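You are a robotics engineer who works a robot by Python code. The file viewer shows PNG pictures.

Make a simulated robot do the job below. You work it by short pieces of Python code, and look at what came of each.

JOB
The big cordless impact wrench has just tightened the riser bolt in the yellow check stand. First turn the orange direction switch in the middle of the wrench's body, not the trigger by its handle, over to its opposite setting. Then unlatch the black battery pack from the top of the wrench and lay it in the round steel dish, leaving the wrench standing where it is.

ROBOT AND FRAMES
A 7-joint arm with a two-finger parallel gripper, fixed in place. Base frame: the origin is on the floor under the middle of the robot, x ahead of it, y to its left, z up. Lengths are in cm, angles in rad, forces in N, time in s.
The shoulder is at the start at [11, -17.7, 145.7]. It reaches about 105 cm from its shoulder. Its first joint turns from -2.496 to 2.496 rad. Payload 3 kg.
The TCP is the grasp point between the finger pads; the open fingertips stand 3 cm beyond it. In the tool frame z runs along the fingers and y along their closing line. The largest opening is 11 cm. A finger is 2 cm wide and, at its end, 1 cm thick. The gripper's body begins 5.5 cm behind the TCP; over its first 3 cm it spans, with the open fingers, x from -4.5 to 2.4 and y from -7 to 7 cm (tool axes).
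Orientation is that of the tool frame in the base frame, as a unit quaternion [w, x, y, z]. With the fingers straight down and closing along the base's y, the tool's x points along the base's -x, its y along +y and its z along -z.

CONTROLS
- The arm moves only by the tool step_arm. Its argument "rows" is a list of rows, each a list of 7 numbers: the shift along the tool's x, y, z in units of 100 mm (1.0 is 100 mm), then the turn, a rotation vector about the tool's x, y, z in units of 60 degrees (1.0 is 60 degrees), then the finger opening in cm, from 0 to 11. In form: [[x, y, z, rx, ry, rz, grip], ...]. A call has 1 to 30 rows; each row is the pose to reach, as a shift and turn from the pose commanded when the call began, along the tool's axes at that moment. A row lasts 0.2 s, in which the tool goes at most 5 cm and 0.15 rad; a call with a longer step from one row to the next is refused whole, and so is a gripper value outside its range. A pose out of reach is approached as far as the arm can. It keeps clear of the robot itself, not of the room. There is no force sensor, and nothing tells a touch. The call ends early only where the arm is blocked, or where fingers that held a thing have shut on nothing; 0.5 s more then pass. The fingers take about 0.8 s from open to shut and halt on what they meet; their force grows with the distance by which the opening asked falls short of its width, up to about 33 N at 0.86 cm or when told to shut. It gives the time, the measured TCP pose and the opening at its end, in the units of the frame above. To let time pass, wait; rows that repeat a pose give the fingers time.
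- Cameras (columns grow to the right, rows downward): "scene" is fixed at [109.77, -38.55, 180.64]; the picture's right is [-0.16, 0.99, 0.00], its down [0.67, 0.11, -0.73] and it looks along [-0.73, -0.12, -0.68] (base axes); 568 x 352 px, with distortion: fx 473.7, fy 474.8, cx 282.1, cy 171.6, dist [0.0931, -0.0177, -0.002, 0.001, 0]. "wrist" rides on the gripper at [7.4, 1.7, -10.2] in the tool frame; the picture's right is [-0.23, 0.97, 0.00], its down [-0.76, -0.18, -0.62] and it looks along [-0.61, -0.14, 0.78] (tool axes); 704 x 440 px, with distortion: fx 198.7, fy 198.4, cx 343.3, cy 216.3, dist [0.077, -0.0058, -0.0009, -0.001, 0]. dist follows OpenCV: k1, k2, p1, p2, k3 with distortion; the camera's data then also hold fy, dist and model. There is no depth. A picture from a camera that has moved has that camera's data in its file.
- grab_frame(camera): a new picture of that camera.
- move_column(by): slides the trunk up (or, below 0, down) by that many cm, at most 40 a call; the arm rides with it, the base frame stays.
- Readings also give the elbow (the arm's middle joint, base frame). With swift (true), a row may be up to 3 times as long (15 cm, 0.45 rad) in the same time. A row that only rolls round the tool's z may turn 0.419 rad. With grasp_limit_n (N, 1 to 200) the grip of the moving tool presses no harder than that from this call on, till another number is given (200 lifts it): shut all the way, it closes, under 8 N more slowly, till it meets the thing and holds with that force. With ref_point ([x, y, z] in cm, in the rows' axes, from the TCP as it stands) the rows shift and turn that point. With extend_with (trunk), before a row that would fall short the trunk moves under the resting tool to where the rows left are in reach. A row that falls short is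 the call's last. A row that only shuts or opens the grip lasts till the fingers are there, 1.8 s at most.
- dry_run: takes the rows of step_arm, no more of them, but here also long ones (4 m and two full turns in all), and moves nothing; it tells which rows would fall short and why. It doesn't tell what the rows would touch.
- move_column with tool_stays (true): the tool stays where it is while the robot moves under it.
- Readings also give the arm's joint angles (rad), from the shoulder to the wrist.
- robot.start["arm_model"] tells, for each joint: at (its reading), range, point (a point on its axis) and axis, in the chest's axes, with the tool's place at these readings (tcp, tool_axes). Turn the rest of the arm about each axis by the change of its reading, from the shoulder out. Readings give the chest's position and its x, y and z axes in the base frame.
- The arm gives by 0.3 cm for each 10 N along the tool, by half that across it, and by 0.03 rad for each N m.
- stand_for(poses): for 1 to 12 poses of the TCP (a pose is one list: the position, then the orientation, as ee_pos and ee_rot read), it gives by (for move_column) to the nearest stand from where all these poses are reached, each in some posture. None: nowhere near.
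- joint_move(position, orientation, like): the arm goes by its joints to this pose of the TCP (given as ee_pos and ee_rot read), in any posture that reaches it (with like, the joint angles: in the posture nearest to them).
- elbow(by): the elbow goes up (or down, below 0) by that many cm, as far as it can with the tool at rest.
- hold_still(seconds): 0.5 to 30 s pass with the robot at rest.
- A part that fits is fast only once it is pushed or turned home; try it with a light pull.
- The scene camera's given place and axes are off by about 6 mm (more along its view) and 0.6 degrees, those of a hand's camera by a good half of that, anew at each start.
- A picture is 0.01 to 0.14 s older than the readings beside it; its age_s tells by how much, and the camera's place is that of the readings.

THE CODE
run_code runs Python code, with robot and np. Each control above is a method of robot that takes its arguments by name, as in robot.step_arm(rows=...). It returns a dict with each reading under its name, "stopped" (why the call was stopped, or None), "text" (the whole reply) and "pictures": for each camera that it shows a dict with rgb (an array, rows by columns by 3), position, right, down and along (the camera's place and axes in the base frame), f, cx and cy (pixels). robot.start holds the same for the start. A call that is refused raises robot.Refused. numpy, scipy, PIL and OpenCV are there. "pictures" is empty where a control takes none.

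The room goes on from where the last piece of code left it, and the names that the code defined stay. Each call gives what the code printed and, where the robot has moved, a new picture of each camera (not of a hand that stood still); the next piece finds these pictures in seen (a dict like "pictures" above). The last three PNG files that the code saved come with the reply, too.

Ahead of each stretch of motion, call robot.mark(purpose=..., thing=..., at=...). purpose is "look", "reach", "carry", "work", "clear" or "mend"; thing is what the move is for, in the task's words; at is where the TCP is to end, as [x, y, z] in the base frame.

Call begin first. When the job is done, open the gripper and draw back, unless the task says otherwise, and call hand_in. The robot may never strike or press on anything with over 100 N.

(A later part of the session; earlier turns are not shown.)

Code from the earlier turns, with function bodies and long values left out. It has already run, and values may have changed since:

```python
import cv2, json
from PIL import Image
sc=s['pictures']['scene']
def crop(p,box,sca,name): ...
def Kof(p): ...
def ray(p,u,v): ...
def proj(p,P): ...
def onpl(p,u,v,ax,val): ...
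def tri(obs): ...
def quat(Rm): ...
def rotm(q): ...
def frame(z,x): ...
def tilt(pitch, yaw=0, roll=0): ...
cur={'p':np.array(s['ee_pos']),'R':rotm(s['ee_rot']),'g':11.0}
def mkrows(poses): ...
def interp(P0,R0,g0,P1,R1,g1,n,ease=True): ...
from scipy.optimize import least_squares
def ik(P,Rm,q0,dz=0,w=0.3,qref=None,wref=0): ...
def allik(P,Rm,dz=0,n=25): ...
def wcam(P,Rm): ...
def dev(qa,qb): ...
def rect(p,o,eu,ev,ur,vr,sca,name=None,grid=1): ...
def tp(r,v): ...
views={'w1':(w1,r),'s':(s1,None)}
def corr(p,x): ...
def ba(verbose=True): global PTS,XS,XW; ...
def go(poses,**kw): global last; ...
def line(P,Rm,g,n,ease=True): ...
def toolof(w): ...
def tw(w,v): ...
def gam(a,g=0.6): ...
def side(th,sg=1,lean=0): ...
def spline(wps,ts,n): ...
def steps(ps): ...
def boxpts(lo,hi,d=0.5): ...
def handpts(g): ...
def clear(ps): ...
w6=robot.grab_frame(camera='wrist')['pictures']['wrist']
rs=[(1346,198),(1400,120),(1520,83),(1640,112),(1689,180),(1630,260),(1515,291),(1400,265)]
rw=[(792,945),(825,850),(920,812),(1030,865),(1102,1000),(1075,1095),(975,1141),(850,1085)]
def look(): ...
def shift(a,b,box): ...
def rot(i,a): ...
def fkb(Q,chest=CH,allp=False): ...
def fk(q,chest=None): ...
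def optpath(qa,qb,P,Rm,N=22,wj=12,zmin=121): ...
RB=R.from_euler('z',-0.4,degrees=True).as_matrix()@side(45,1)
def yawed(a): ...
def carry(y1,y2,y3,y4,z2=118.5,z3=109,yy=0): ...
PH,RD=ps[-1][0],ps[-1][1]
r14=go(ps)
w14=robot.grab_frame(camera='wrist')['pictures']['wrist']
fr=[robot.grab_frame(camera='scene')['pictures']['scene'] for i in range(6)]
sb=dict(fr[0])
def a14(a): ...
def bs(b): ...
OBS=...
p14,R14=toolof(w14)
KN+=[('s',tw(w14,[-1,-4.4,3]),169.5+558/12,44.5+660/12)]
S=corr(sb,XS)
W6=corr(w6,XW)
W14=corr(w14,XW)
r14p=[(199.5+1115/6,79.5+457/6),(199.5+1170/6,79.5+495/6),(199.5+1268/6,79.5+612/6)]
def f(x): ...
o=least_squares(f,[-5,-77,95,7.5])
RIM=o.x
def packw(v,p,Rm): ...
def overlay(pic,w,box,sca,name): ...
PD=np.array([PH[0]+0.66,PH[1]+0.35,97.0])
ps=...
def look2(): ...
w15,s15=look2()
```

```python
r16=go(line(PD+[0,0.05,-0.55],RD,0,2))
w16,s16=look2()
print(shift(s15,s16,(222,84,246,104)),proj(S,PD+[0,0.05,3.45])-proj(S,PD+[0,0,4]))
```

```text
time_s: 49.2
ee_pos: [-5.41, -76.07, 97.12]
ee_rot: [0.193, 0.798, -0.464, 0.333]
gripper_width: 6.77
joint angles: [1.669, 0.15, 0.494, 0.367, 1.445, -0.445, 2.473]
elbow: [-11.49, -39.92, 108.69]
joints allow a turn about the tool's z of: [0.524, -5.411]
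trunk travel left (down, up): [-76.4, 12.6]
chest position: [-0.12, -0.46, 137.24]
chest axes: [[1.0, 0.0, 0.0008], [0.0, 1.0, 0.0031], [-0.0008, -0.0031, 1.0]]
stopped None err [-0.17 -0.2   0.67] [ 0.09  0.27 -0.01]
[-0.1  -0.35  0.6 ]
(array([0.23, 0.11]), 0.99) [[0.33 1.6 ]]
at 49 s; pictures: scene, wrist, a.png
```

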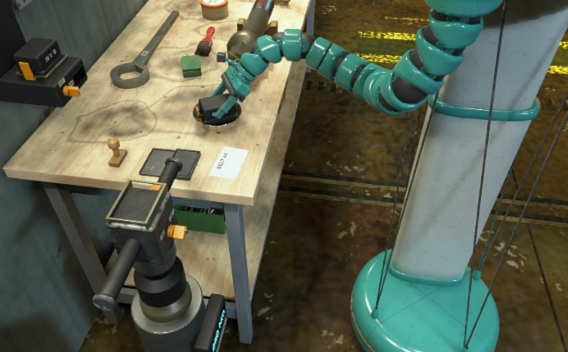

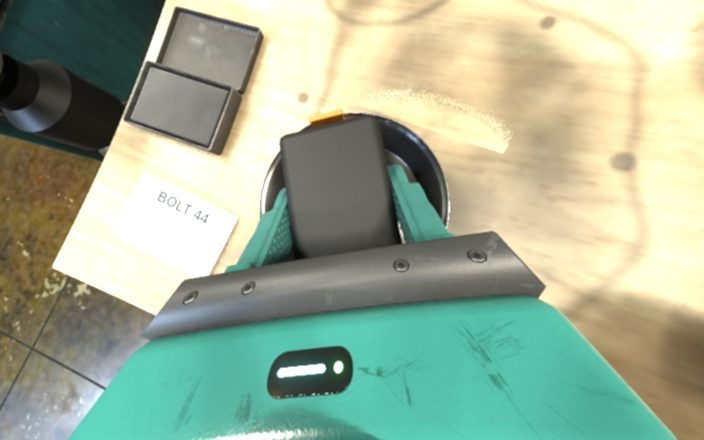

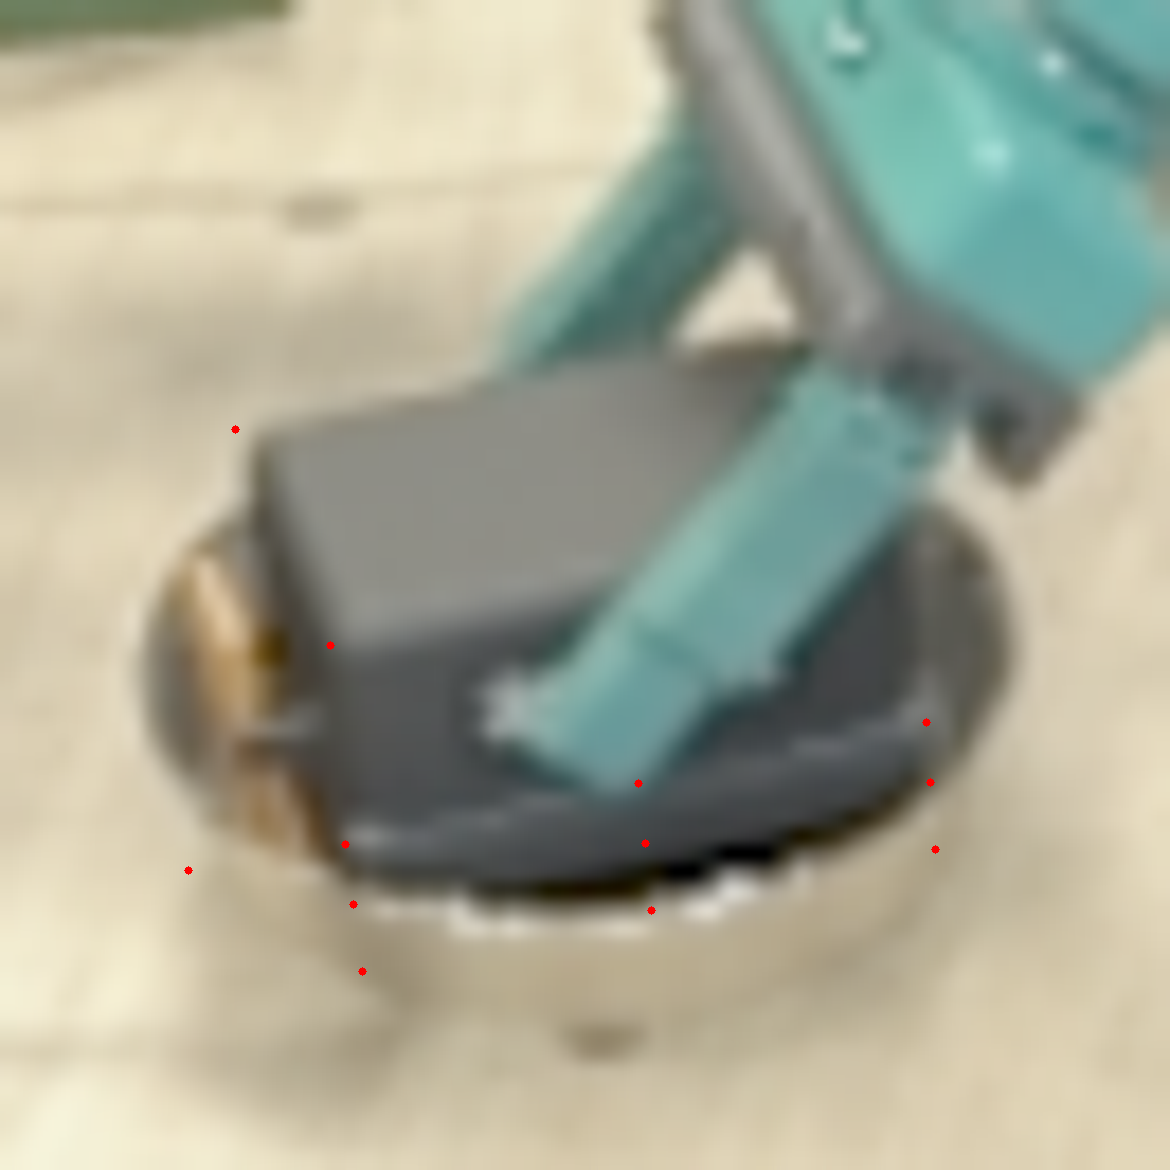

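```python
P1=PD+[-0.05,-0.1,-0.1];back=-RD[:,2].copy();back[2]=0;back/=np.linalg.norm(back)
PE=P1+back*6+[0,0,15]
ps=[(P1,RD,0),(P1,RD,9.2)]+interp(P1,RD,9.2,PE,RD,9.2,7)
ps=[(a,b,11 if i>=5 else c) for i,(a,b,c) in enumerate(ps)]
d=robot.dry_run(rows=mkrows(ps))['text'];print(d)
if not d.startswith('every'):
    PE=P1+back*2+[0,0,14]
    ps=[(P1,RD,0),(P1,RD,9.2)]+interp(P1,RD,9.2,PE,RD,9.2,7)
    ps=[(a,b,11 if i>=5 else c) for i,(a,b,c) in enumerate(ps)]
    d=robot.dry_run(rows=mkrows(ps))['text'];print(d)
if d.startswith('every'):
    robot.mark(purpose="clear",thing="black battery pack",at=[float(v) for v in PE])
    r17=go(ps)
    s17=robot.grab_frame(camera='scene')['pictures']['scene']
    A=np.hstack([gam(x['rgb'][0:352,0:290],.8) for x in (sc,s17)]);crop(A,(0,0,580,352),3,'a.png')
    crop(gam(s17['rgb'],.6),(180,70,255,140),14,'b.png')
```

```text
every row is in reach
time_s: 51.9
ee_pos: [-8.41, -70.75, 111.97]
ee_rot: [0.195, 0.798, -0.466, 0.329]
gripper_width: 11.0
joint angles: [1.953, 0.222, 0.522, 0.454, 1.649, -0.546, 2.721]
elbow: [-16.72, -37.27, 117.19]
joints allow a turn about the tool's z of: [0.349, -5.585]
trunk travel left (down, up): [-76.4, 12.6]
chest position: [-0.19, -0.26, 137.19]
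chest axes: [[1.0, -0.0002, 0.0009], [0.0002, 1.0, 0.0026], [-0.0009, -0.0026, 1.0]]
stopped None err [-0.16  0.05  0.07] [-0.38 -0.04  0.01]
at 52 s; pictures: scene, wrist, a.png, b.png
```

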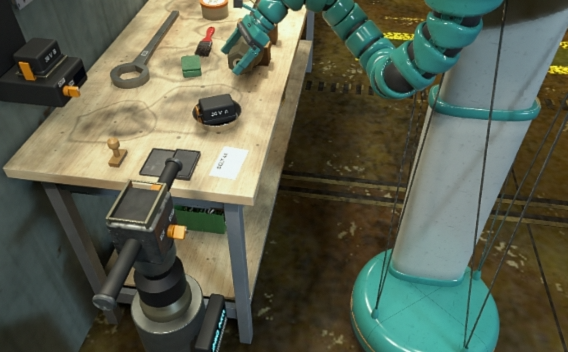

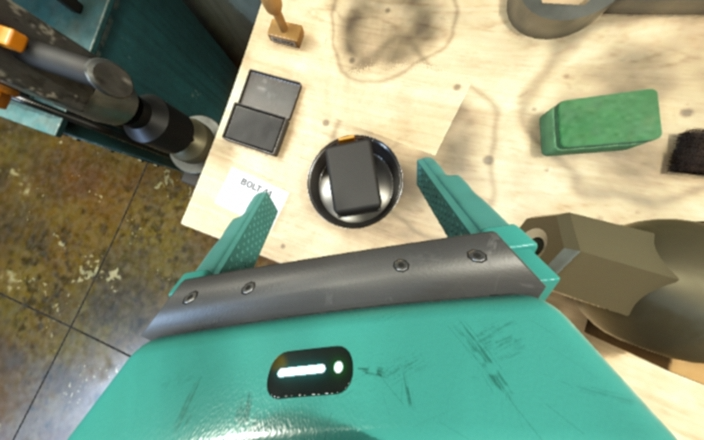

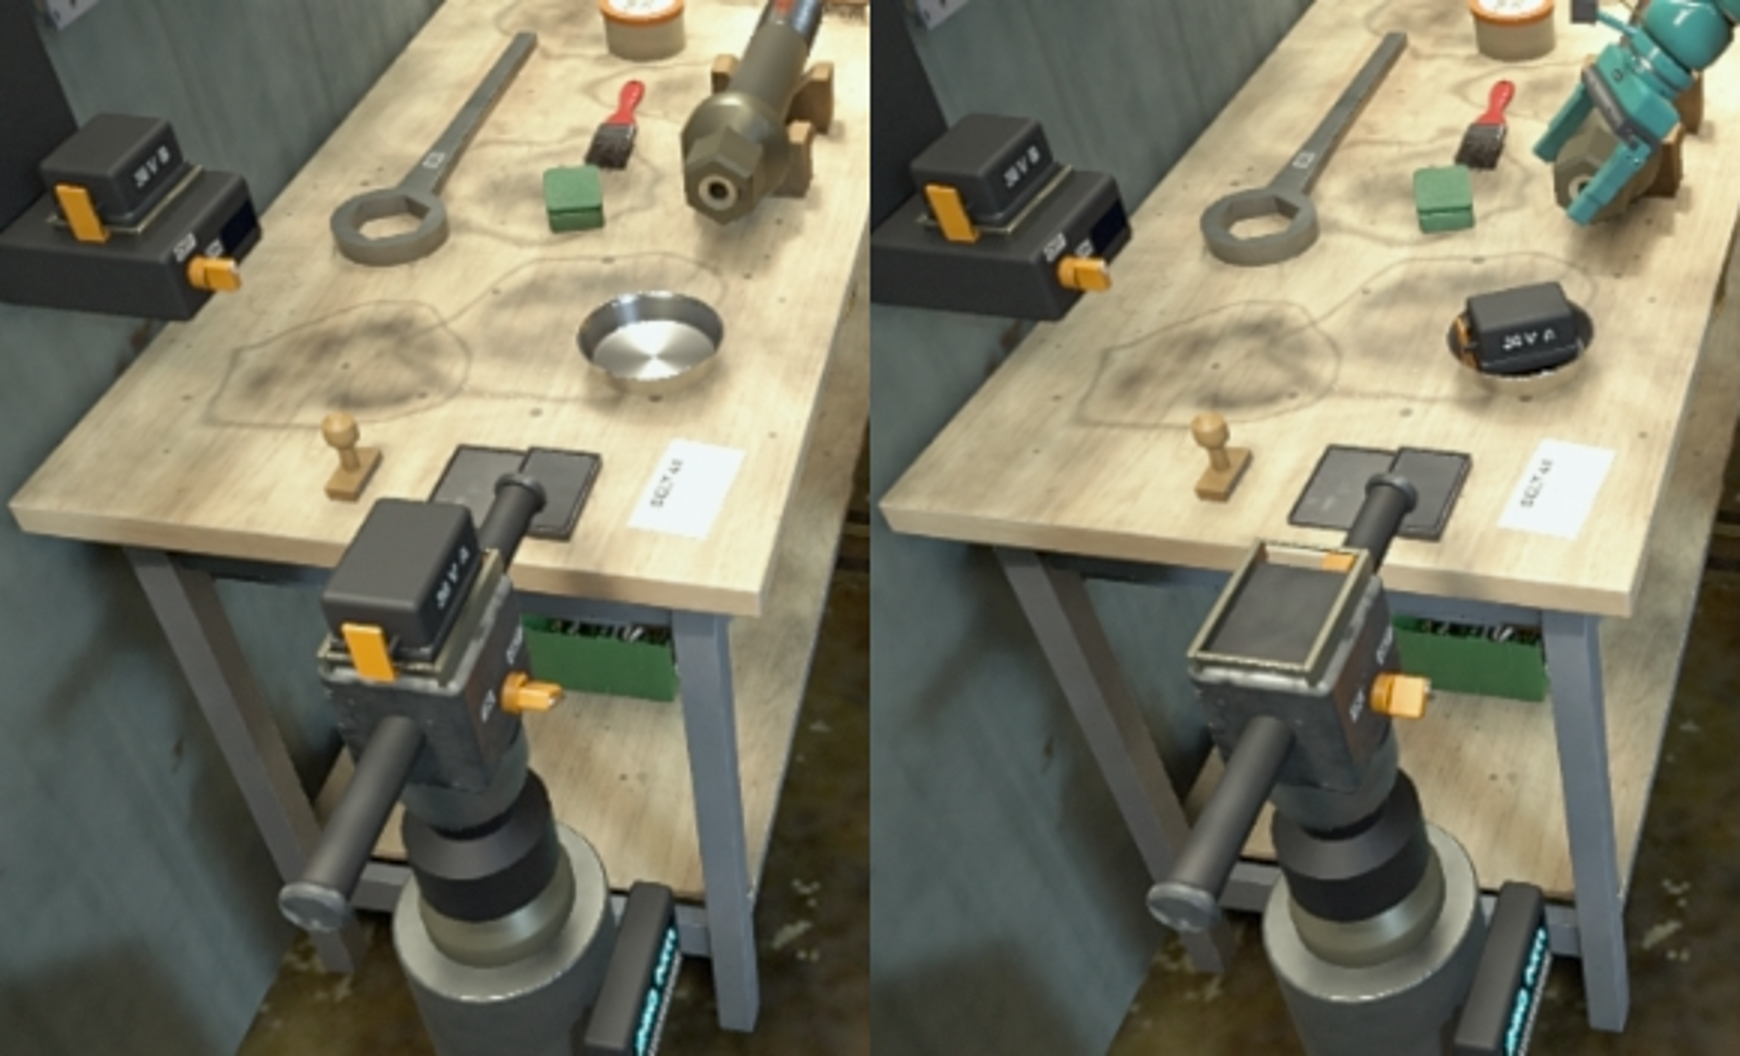

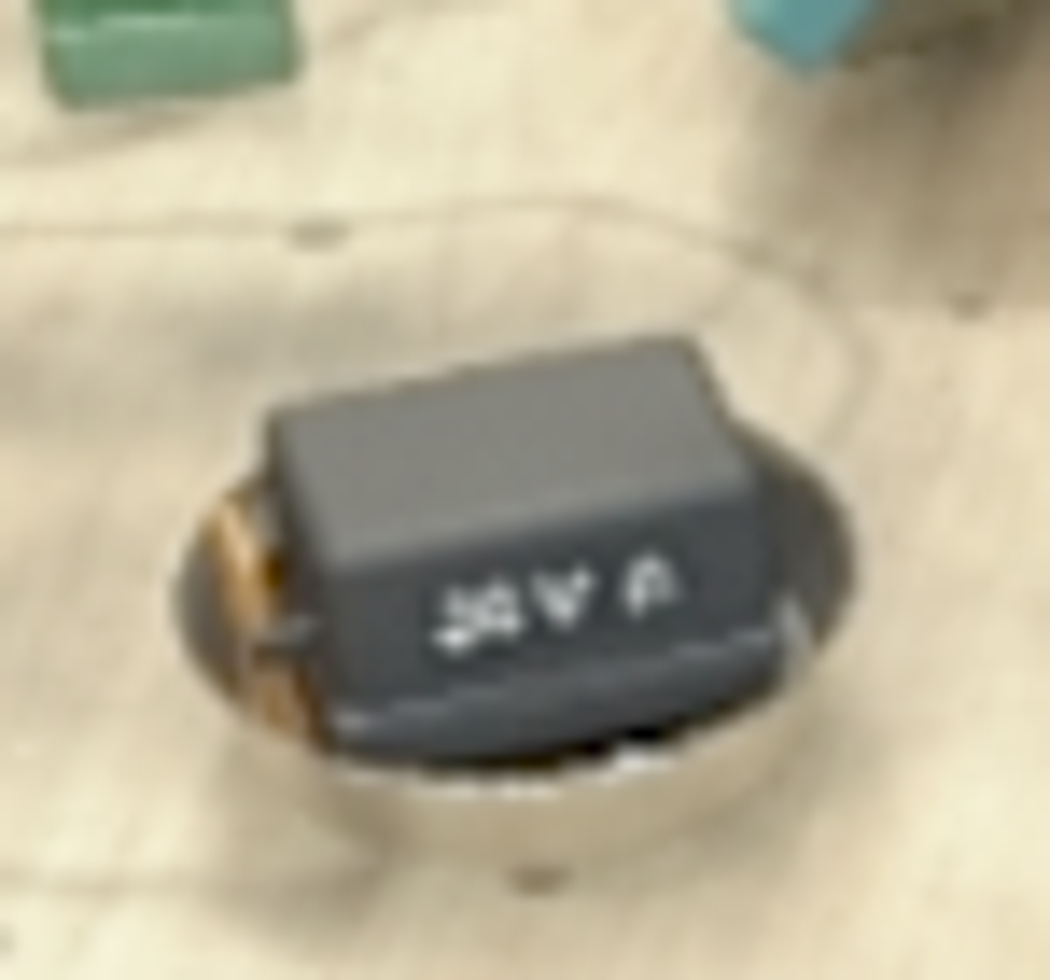

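Request:
hand_in()

```text
Handed in.
```

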